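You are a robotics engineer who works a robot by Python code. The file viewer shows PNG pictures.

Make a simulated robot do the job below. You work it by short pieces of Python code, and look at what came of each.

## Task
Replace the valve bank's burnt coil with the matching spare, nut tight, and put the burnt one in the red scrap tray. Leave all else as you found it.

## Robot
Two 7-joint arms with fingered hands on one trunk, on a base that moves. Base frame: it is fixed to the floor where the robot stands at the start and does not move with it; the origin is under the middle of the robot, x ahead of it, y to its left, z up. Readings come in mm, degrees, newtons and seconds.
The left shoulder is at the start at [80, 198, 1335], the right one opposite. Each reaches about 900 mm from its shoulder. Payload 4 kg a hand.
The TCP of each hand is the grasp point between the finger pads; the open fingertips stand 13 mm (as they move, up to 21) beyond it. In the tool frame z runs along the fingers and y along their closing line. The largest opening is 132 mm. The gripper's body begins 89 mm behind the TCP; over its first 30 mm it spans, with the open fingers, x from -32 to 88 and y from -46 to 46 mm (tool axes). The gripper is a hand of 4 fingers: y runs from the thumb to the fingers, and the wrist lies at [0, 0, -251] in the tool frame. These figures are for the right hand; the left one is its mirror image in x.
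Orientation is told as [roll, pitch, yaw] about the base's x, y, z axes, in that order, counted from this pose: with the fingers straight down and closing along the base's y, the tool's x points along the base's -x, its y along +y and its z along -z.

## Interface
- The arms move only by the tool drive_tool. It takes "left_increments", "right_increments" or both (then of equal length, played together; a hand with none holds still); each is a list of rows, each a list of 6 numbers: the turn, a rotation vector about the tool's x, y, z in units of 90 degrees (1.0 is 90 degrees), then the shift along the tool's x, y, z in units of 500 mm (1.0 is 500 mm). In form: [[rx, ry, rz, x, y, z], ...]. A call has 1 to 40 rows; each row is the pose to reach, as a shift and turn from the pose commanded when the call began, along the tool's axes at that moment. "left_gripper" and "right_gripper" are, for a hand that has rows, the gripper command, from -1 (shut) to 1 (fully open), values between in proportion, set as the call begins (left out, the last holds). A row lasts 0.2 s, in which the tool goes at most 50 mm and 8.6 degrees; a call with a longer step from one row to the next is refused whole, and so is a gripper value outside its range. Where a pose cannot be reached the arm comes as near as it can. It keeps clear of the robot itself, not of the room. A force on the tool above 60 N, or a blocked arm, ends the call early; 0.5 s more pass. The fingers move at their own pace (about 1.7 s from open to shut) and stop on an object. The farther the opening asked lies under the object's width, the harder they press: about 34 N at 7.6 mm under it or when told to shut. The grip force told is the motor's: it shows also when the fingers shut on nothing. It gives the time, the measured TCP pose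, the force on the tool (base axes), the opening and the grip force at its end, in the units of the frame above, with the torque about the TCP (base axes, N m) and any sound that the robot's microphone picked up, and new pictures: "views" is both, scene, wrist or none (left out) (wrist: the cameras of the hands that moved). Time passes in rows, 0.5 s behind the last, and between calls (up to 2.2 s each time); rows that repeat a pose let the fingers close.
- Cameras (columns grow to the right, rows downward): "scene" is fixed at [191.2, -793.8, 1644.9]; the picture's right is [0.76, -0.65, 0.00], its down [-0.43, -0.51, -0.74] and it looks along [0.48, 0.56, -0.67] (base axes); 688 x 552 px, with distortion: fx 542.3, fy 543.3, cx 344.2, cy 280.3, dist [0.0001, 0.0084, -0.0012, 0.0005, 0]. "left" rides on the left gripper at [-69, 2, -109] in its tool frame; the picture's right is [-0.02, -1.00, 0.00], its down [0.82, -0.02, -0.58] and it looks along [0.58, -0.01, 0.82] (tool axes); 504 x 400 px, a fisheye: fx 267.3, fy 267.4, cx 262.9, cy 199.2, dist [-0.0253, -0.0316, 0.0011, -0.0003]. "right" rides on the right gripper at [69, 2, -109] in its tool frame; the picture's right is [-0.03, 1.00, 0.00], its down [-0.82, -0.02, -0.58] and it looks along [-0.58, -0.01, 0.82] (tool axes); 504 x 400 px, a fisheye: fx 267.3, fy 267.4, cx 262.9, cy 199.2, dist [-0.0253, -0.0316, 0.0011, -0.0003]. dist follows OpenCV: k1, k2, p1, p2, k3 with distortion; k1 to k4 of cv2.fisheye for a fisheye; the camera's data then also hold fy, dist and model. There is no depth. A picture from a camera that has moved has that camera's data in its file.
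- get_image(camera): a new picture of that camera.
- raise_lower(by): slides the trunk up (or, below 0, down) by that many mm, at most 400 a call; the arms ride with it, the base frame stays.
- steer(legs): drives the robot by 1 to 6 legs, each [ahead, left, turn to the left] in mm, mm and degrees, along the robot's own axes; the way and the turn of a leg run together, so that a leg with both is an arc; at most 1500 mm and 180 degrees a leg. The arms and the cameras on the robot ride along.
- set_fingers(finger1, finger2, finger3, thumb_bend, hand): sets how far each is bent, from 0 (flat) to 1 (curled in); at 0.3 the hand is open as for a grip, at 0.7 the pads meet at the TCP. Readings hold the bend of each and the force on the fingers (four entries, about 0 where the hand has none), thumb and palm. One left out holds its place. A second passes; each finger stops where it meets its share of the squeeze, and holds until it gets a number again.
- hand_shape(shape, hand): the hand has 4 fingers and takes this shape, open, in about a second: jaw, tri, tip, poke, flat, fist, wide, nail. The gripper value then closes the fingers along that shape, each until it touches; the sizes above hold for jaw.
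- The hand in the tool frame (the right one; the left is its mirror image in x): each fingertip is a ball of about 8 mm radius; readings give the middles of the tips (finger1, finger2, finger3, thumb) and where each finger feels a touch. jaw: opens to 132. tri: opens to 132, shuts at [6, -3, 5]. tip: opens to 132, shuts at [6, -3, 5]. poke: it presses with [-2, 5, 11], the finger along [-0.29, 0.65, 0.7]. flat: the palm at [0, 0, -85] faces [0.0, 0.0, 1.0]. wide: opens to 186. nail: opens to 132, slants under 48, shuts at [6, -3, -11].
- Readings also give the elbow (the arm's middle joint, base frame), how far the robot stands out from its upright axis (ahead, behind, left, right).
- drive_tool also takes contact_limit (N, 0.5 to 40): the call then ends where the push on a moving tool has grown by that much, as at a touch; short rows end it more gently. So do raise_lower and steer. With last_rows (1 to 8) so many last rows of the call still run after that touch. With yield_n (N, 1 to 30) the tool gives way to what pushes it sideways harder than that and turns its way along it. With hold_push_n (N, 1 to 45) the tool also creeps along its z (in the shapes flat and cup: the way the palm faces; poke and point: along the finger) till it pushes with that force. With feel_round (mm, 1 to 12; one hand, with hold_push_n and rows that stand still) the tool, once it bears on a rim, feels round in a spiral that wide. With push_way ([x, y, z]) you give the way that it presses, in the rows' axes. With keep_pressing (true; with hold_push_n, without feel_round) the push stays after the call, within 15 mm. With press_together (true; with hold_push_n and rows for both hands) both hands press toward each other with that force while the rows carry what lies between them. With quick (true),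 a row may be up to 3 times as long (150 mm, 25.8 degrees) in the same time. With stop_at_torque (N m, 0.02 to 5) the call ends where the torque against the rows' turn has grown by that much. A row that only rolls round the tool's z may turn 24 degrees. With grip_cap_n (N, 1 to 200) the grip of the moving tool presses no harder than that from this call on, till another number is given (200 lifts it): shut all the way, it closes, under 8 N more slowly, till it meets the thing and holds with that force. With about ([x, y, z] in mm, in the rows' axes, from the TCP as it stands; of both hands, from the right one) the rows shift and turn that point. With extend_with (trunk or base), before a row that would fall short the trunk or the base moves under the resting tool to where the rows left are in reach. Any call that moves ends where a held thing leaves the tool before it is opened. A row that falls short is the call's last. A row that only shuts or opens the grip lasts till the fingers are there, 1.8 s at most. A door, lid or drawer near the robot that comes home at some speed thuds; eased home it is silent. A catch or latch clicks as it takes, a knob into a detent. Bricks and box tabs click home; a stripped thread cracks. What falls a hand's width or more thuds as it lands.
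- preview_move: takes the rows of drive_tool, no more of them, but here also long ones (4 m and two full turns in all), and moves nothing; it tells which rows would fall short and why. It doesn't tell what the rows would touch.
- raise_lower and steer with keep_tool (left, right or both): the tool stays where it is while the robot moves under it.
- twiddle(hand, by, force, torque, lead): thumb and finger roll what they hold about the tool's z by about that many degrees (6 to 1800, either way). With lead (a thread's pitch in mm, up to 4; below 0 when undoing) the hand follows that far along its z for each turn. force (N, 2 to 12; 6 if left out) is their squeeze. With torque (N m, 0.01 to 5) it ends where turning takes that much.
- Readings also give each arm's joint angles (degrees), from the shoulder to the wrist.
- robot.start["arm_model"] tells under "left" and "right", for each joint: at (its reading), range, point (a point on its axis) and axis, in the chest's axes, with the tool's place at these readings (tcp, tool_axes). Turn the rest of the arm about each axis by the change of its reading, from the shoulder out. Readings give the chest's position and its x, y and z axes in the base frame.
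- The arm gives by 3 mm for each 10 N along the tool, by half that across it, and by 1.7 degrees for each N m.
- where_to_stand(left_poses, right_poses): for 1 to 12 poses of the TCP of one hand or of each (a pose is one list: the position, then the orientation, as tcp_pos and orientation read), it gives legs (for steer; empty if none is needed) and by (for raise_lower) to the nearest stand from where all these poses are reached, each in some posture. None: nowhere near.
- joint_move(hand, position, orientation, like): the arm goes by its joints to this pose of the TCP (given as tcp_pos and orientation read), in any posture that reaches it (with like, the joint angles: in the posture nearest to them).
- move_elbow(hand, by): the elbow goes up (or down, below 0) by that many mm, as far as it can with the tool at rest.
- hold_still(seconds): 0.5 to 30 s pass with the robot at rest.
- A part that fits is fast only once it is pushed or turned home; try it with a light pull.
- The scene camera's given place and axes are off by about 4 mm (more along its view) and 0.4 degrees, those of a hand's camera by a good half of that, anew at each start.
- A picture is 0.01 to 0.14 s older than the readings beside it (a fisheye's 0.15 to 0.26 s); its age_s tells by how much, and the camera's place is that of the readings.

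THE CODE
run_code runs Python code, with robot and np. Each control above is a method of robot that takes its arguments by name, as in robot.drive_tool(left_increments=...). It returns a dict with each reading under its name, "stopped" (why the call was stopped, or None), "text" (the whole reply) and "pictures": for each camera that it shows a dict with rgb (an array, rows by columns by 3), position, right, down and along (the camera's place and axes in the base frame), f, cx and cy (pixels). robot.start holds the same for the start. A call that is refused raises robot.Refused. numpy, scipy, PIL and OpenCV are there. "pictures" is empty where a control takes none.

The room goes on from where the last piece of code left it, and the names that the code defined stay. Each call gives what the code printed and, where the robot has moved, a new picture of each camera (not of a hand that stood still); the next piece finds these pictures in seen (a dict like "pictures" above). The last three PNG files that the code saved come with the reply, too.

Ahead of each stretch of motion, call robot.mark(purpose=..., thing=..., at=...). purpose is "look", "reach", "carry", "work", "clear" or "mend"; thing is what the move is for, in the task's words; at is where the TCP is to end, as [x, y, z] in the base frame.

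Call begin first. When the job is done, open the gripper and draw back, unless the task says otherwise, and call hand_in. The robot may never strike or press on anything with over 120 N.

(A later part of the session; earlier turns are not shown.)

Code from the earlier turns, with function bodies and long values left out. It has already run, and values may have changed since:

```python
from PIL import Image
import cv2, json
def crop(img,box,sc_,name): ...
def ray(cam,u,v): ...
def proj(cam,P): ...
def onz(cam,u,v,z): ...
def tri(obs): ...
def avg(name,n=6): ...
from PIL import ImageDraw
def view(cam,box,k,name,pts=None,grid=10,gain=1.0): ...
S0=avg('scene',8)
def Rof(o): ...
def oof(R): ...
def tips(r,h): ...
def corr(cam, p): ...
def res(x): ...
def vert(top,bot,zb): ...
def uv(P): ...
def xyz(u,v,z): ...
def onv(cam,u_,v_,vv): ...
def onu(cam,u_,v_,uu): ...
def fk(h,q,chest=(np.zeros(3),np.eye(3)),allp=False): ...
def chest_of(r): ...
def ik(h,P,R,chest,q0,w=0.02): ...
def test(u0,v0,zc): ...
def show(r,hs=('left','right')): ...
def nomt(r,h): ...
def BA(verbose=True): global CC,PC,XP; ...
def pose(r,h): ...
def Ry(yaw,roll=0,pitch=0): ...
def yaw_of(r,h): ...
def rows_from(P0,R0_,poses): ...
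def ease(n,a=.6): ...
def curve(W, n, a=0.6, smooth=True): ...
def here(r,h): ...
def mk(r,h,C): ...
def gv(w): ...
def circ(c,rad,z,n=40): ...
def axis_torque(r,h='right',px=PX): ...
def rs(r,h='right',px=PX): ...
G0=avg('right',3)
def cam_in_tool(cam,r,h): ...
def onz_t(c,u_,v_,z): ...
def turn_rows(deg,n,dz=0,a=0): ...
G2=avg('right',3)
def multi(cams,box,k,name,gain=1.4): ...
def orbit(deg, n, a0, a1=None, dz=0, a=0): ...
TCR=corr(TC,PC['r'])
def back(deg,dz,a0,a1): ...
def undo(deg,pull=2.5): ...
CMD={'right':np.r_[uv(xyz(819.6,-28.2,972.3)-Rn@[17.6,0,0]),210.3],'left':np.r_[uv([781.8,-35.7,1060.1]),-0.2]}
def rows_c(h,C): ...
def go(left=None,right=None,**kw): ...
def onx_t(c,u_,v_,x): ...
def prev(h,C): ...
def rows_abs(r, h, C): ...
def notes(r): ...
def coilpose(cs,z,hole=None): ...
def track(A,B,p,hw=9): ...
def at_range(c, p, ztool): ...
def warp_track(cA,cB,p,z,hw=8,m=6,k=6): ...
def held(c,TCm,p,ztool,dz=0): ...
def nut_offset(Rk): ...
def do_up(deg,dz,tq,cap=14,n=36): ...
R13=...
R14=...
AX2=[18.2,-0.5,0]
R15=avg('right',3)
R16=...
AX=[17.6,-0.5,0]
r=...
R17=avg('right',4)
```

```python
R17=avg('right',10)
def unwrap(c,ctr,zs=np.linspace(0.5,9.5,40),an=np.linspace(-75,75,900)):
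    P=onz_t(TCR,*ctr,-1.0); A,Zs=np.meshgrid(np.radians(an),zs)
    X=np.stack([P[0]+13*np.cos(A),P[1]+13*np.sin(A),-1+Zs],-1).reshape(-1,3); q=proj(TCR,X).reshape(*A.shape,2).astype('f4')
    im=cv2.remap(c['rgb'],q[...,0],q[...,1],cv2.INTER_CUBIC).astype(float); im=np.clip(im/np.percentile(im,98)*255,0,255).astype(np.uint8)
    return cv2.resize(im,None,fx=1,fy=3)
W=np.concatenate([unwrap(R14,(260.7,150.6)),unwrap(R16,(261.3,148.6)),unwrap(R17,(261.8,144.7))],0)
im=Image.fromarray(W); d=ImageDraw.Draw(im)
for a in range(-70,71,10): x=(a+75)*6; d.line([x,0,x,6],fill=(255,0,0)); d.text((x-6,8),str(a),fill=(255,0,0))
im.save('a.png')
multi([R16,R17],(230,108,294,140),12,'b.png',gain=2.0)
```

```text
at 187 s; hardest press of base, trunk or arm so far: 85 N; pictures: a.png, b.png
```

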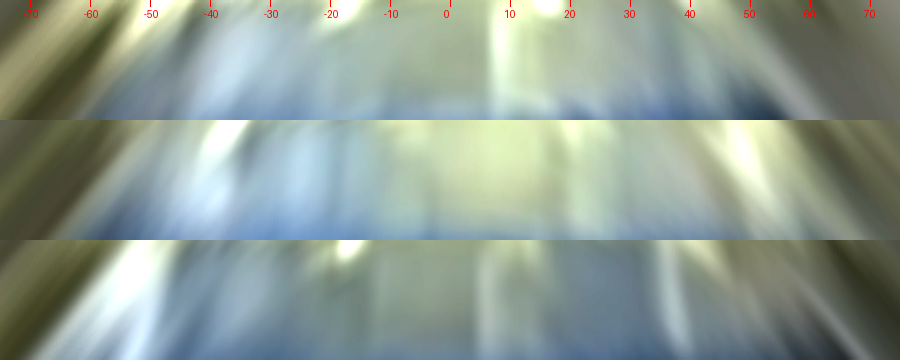

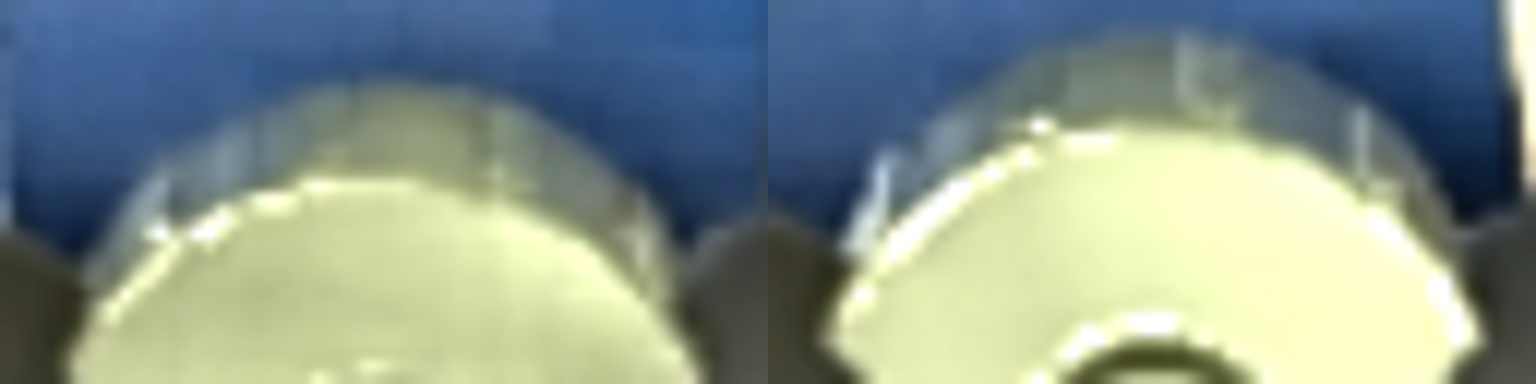

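```python
rows=[[0]*6]*2+turn_rows(18,3)
print(robot.preview_move(right_increments=rows,about=AX)['text'].split('\n')[0])
r=robot.drive_tool(right_increments=rows,right_gripper=-1,grip_cap_n=200,about=AX,stop_at_torque=0.3,views='none'); rs(r,px=17.6); notes(r); print(r.get('right_touch'),r['right_moment'],r['right_fingertips'])
R18=avg('right',10); multi([R17,R18],(216,100,306,185),8,'b.png',gain=1.4)
```

```text
every row is in reach
t 188.8 None pinch [818.14 -28.25 964.43] yaw -117.4 F [-1.79  1.14 -1.  ] Tz 0.233 w 13.6 gf 33.5 ff [30.1, 0.0, 0.1, 0.0, 32.8, 0.1] j7 160.2 {}
['robot x, y, heading: [407.3, -128.4, -16.4]', 'chest position: [409.4, -127.7, 1391.8]']
[[18.6, 11.3, 4.5], None, None, [17.6, -12.2, 4.1]] [-0.05, -0.01, 0.27] [[17.3, 16.1, 3.7], [-18.1, 3.9, 4.7], [-17.9, -3.8, 5.4], [17.2, -17.3, 4.9]]
at 189 s; hardest press of base, trunk or arm so far: 85 N; pictures: scene, right, b.png
```

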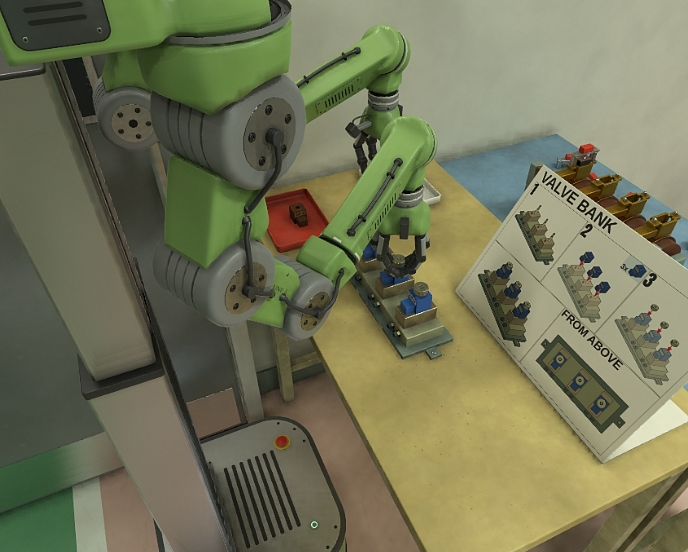

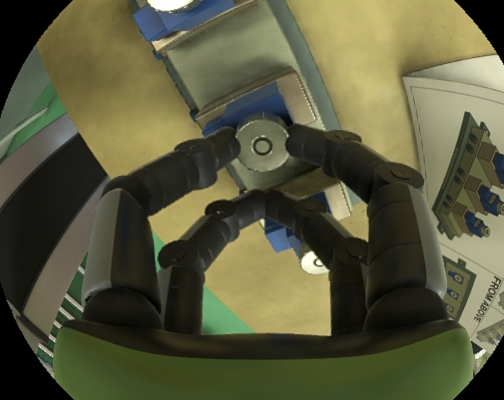

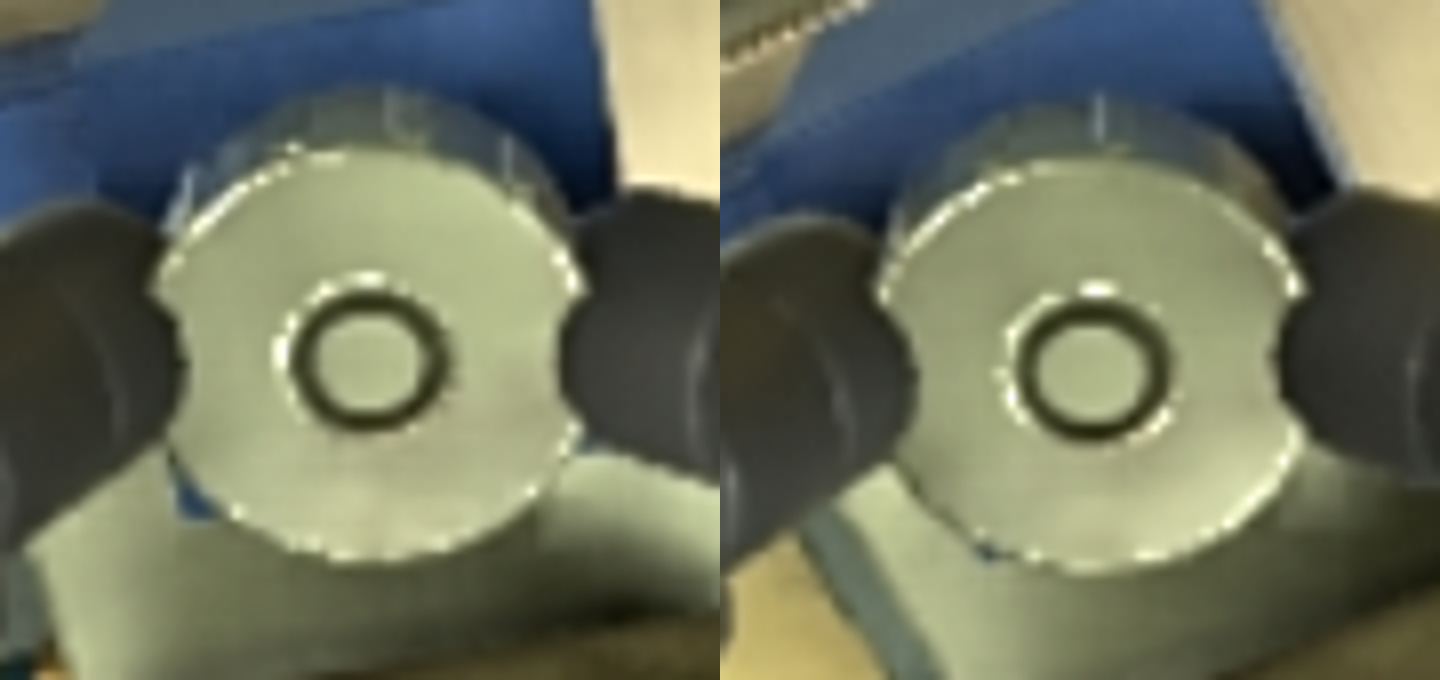

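```python
def unwrap2(c,ctr,an=np.linspace(-90,90,1080)):
    P=onz_t(TCR,*ctr,-1.0)
    prof=[(r_,-1.0) for r_ in np.linspace(10.5,13.2,14)]+[(13.2,z) for z in np.linspace(-1,11,50)]
    X=np.array([[[P[0]+rr*np.cos(a),P[1]+rr*np.sin(a),z] for a in np.radians(an)] for rr,z in prof]); q=proj(TCR,X.reshape(-1,3)).reshape(len(prof),-1,2).astype('f4')
    im=cv2.remap(c['rgb'],q[...,0],q[...,1],cv2.INTER_CUBIC).astype(float); im=np.clip(im/np.percentile(im[20:],99)*230,0,255).astype(np.uint8)
    return cv2.resize(im,None,fx=1,fy=3)
W=np.concatenate([unwrap2(R16,(261.3,148.6)),unwrap2(R17,(261.8,144.7)),unwrap2(R18,(262.2,145.7)),unwrap2(G0,(262.9,149.7)),unwrap2(G2,(263.3,150.5))],0)
im=Image.fromarray(W); d=ImageDraw.Draw(im)
for k in range(5):
    for a in range(-80,81,10): x=(a+90)*6; d.line([x,k*192,x,k*192+6],fill=(255,0,0)); d.text((x-6,k*192+8),str(a),fill=(255,0,0))
im.save('a.png')
```

```text
at 189 s; hardest press of base, trunk or arm so far: 85 N; pictures: a.png
```

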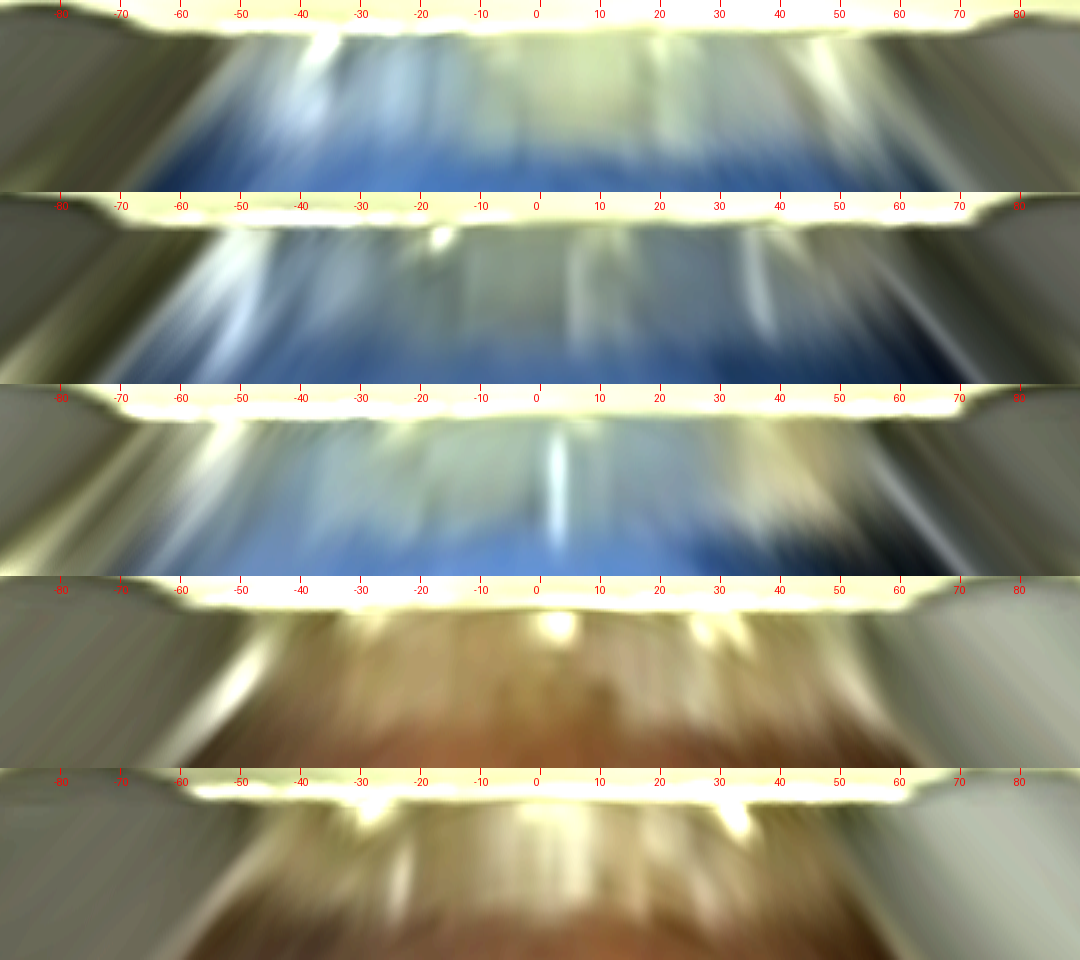

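```python
for dg in (14,11,9):
    rows=turn_rows(dg,2); t=robot.preview_move(right_increments=rows,about=AX)['text'].split('\n')[0]; print(dg,t)
    if 'short' not in t: break
if 'short' not in t:
    r=robot.drive_tool(right_increments=rows,about=AX,stop_at_torque=0.25,views='none'); rs(r,px=17.6); notes(r); print(r.get('right_touch'),r['right_moment'],r['right_fingertips'])
    R19=avg('right',10); d,v=track(R18,R19,(262,146),10); print(d,v)
    W=np.concatenate([unwrap2(R17,(261.8,144.7)),unwrap2(R18,(262.2,145.7)),unwrap2(R19,tuple(np.array((262.2,145.7))+d))],0)
    im=Image.fromarray(W); dr=ImageDraw.Draw(im)
    for k in range(3):
        for a in range(-80,81,10): x=(a+90)*6; dr.line([x,k*192,x,k*192+6],fill=(255,0,0)); dr.text((x-6,k*192+8),str(a),fill=(255,0,0))
    im.save('a.png')
```

```text
14 right hand would fall short: row 2 (row 2: joint 6, 7 at its end (1 is at the shoulder); short by 2.0 mm and 3.0 degrees; another posture of the arm reaches the last pose; with extend_with the robot looks for a place from which the rows are in reach)
11 every row is in reach
t 189.5 None pinch [818.97 -27.83 964.3 ] yaw -127.9 F [-4.32  2.27 -0.3 ] Tz 0.325 w 13.6 gf 33.2 ff [30.6, 0.0, 0.1, 0.1, 35.2, 0.0] j7 171.0 {}
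['robot x, y, heading: [407.3, -128.4, -16.4]', 'chest position: [408.9, -127.1, 1391.9]']
[[18.9, 11.1, 3.9], None, None, [17.5, -13.3, 3.9]] [-0.07, 0.04, 0.41] [[17.3, 16.1, 3.7], [-18.1, 3.9, 4.7], [-17.9, -3.8, 5.4], [17.2, -17.3, 4.9]]
[ 0.   -0.38] 0.9024710059165955
at 189 s; hardest press of base, trunk or arm so far: 85 N; pictures: scene, right, a.png
```

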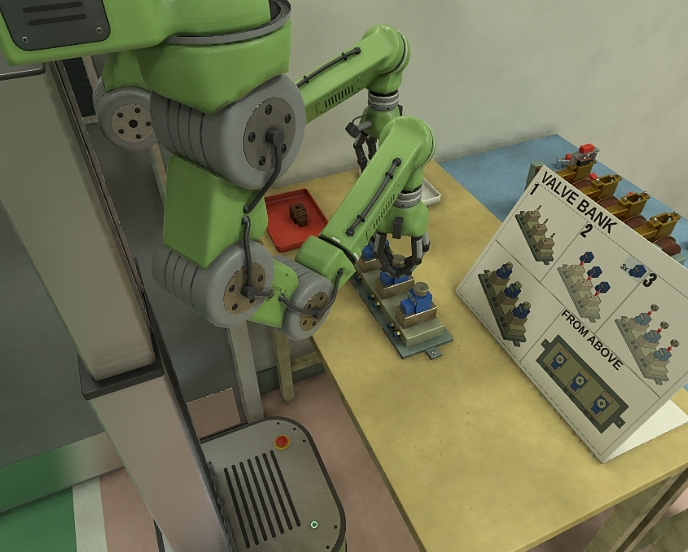

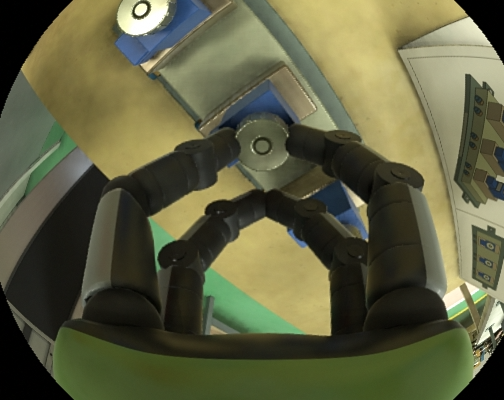

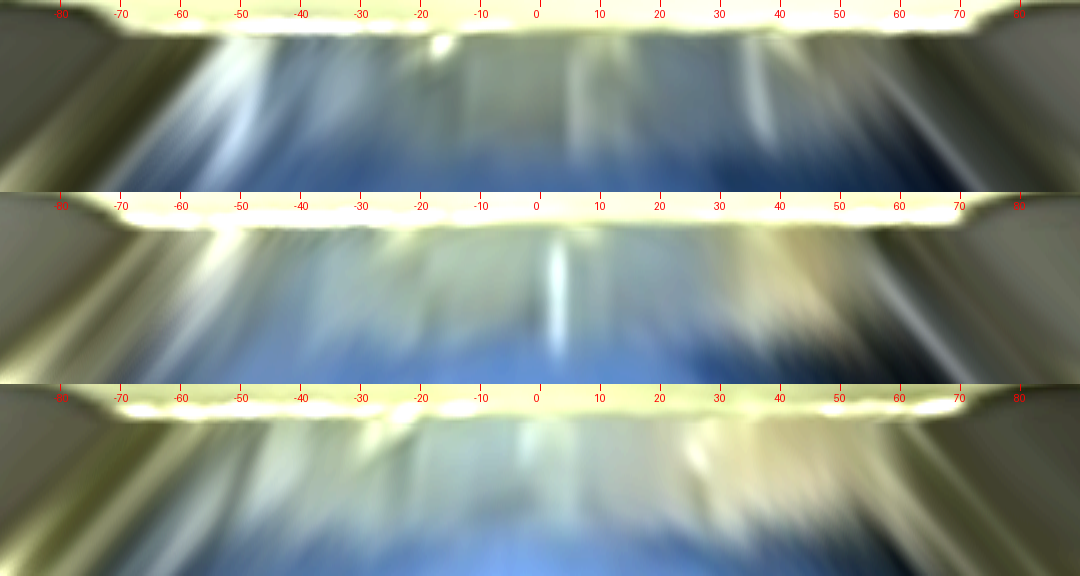

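```python
CMD['right']=here(r,'right'); c=CMD['right'].copy()
END=np.array([880,-190,1022,-118])
C=curve([c,c+[0,0,55,3],END],12,a=.5)
print(c,C[:5]); t=prev('right',C); print(t)
if 'short' not in t:
    robot.mark(purpose='clear',thing='nut',at=xyz(*END[:3]).tolist())
    r=go(right=np.array([c]),right_gripper=gv(48),views='none'); rs(r,px=17.6); notes(r)
    R20=avg('right',5)
    if r['right_grip_width']>42:
        r=go(right=C[:4],views='none') if False else go(right=np.r_[C,C[-1:]],views='none'); show(r); notes(r)
        S7=avg('scene',6); R21=avg('right',5); L16=avg('left',5)
        view(R20,(180,70,345,235),6,'a.png',gain=1.3); view(S7,(235,145,470,370),5,'b.png',grid=0); view(R21,(0,0,504,400),2,'c.png',grid=0)
```

```text
[ 808.16  -41.72  964.3  -127.9 ] [[ 808.16  -41.72  973.14 -127.42]
 [ 808.16  -41.72  984.15 -126.82]
 [ 809.27  -44.02  998.62 -125.92]
 [ 815.29  -56.44 1011.28 -124.67]
 [ 824.91  -76.3  1016.89 -123.46]]
every row is in reach
t 191.5 None pinch [818.24 -29.61 964.57] yaw -127.9 F [0.2  0.37 0.8 ] Tz 0.009 w 47.4 gf 0.0 ff [0.0, 0.1, 0.1, 0.1, 0.0, 0.0] j7 170.8 {}
['robot x, y, heading: [407.3, -128.4, -16.4]', 'chest position: [409.3, -127.5, 1391.2]']
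t 194.6 stopped None
left uvz [ 886.88  187.74 1016.2 ] ori [  0.2   0.1 194.8] F [0.5, -0.1, -0.6] M [0.01, -0.04, 0.01] w 44.9 gf 0.0 q [0.0, -29.9, 88.0, 53.2, 57.3, -144.3, -17.8]
right uvz [ 878.83 -193.65 1022.6 ] ori [  -0.1    0.3 -119.1] F [-0.2, -0.1, 0.4] M [-0.02, 0.01, -0.01] w 47.8 gf 0.1 q [-1.6, -26.3, 79.1, 63.7, 112.0, 157.5, 142.5]
['robot x, y, heading: [407.3, -128.4, -16.4]', 'chest position: [410.3, -128.3, 1395.0]']
at 195 s; hardest press of base, trunk or arm so far: 85 N; pictures: scene, right, a.png, b.png, c.png
```

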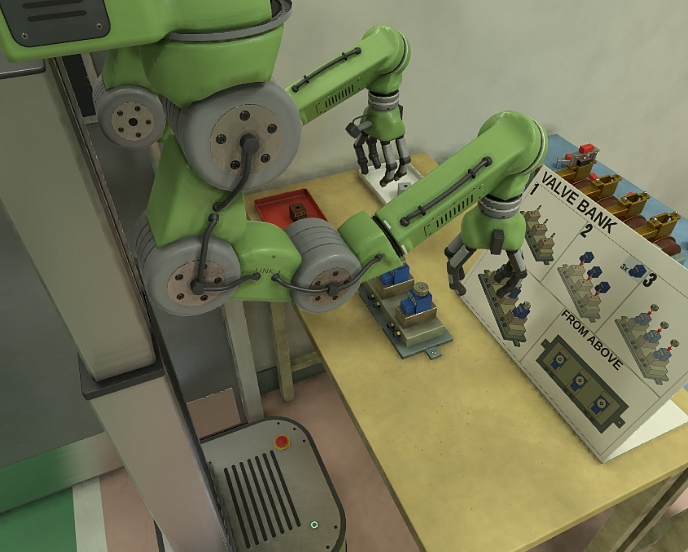

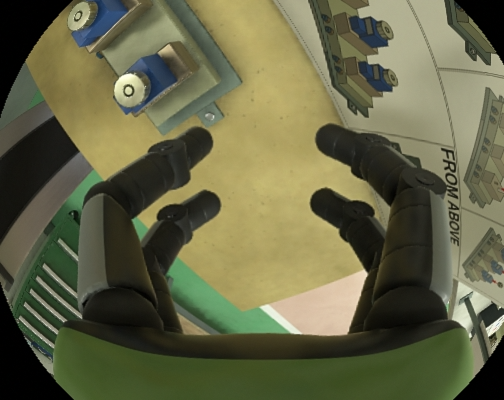

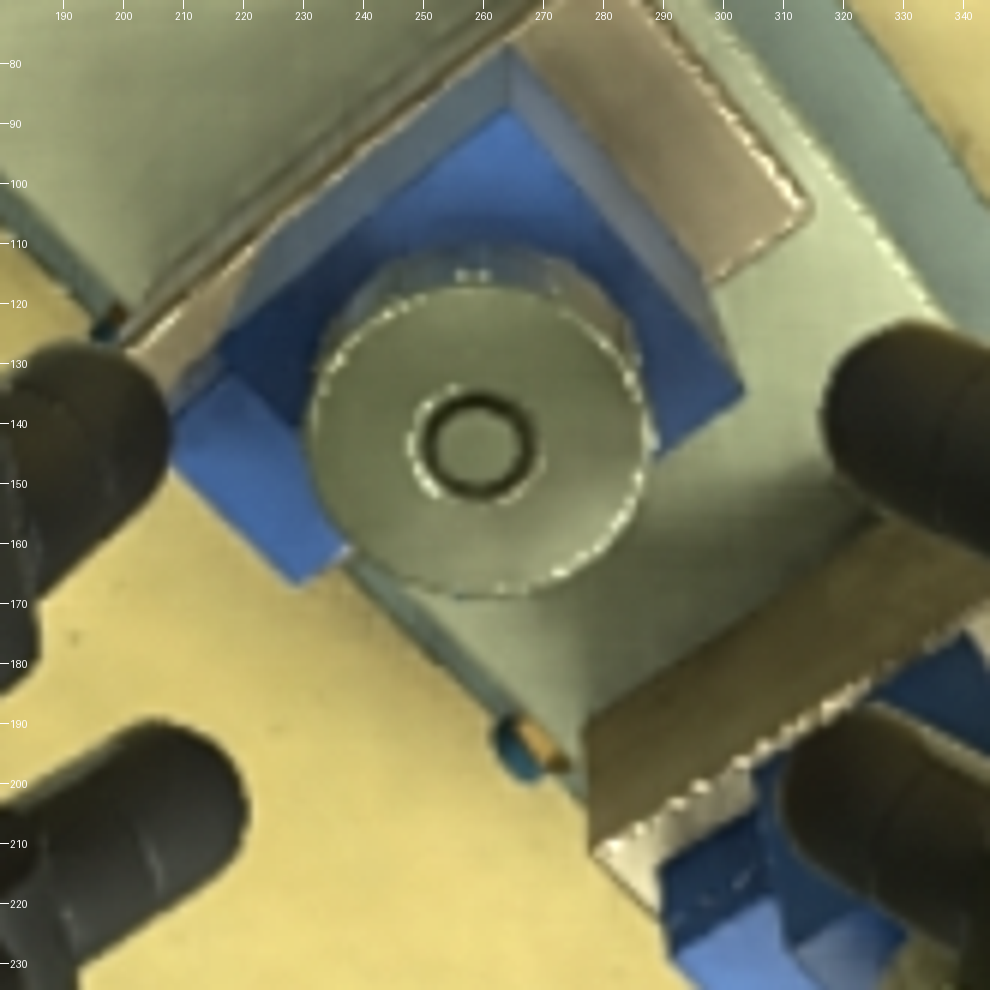

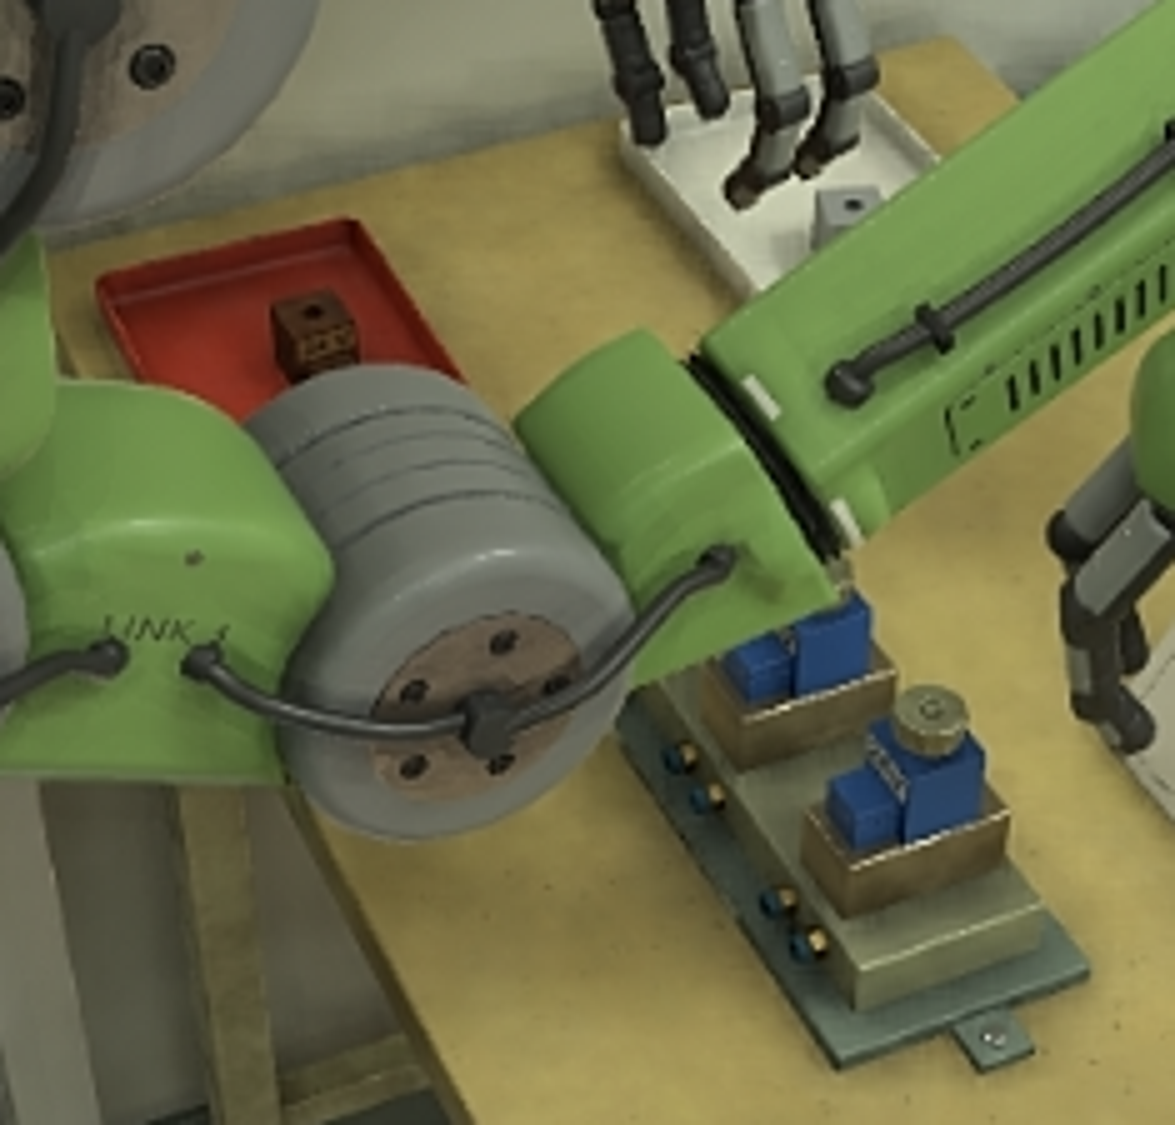

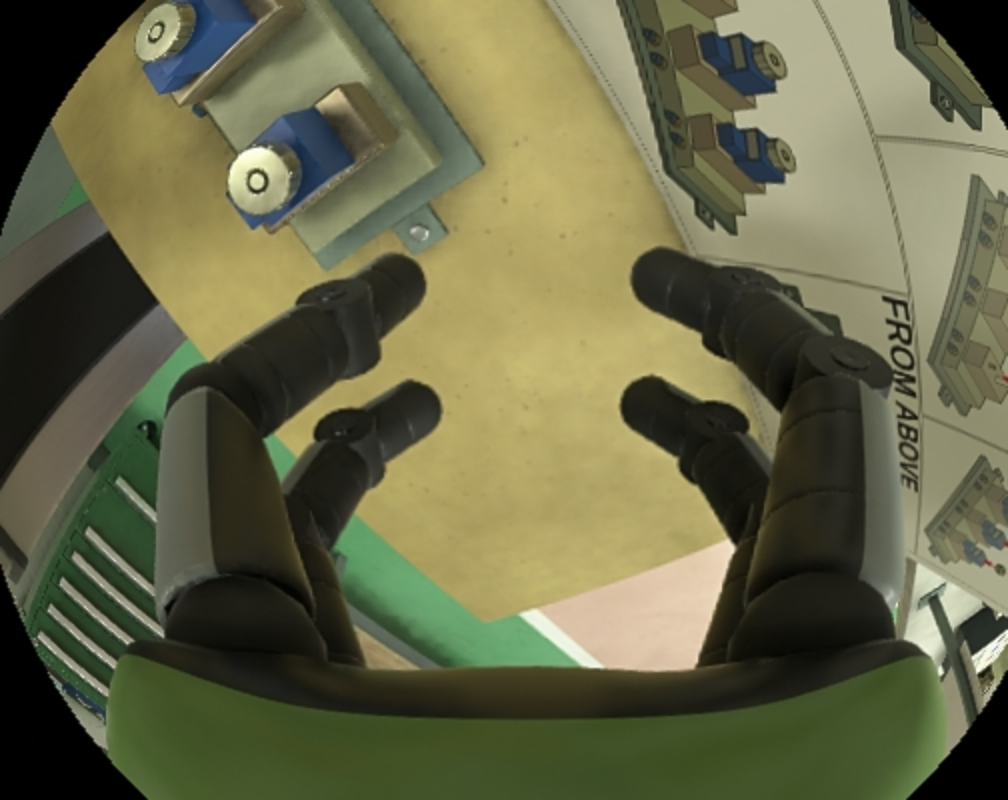

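```python
c21=corr(R21,PC['r'])
dR=onz(c21,128.3,90.3,965.9)-XP['nutR']; dM=onz(c21,77.8,15.8,965.9)-XP['nutM']; print('nut offsets (right, middle)',uv(dR),uv(dM))
for n,p in {'red tray':(305,190),'white tray':(361,171),'grey hole':(405,185),'board':(603,458),'board top':(545,170),'bank tab':(433,351),'right nut':(420,287)}.items(): print(n,*track(S0,S7,p,4))
multi([S0,S7],(365,245,445,325),8,'a.png',gain=1.2)
```

```text
nut offsets (right, middle) [ 0.19 -1.72 -0.01] [ 0.34 -2.02  0.01]
red tray [-0.12  0.  ] 0.9937285780906677
white tray [5.62 6.75] 0.8412889838218689
grey hole [0. 0.] 0.9473231434822083
board [0.12 0.12] 0.8601642847061157
board top [0. 0.] 0.9957905411720276
bank tab [0. 0.] 0.9707786440849304
right nut [ 0.   -0.12] 0.9328065514564514
at 195 s; hardest press of base, trunk or arm so far: 85 N; pictures: a.png
```

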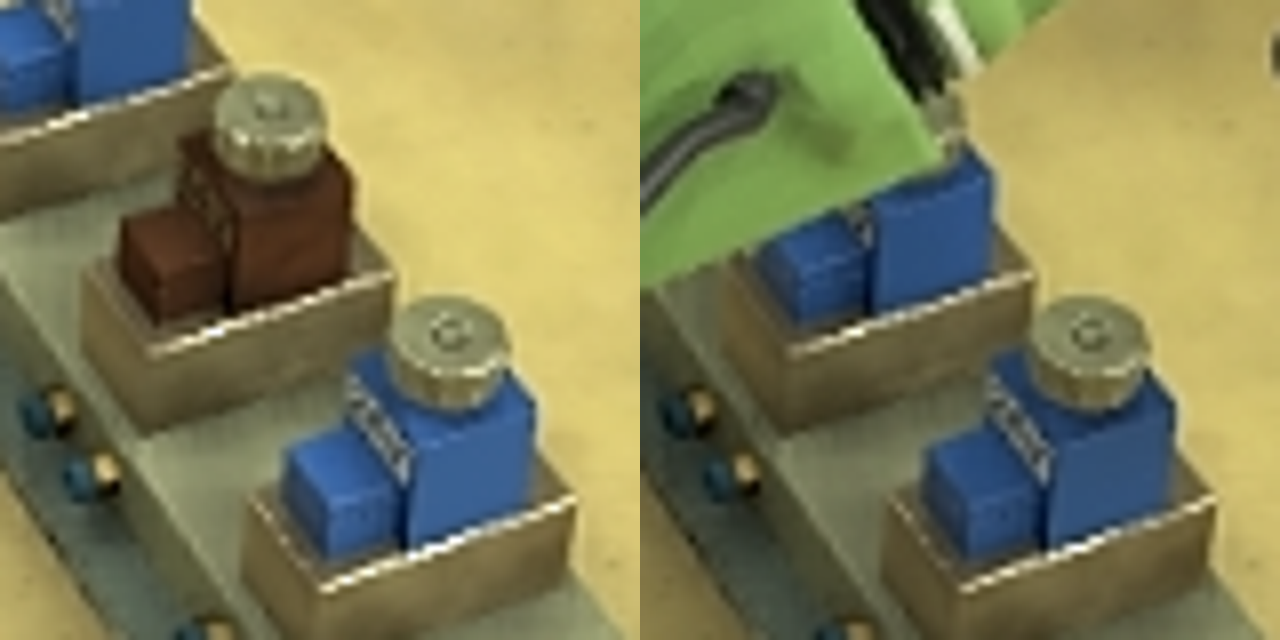

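Request:
hand_in()

```text
Handed in.
```

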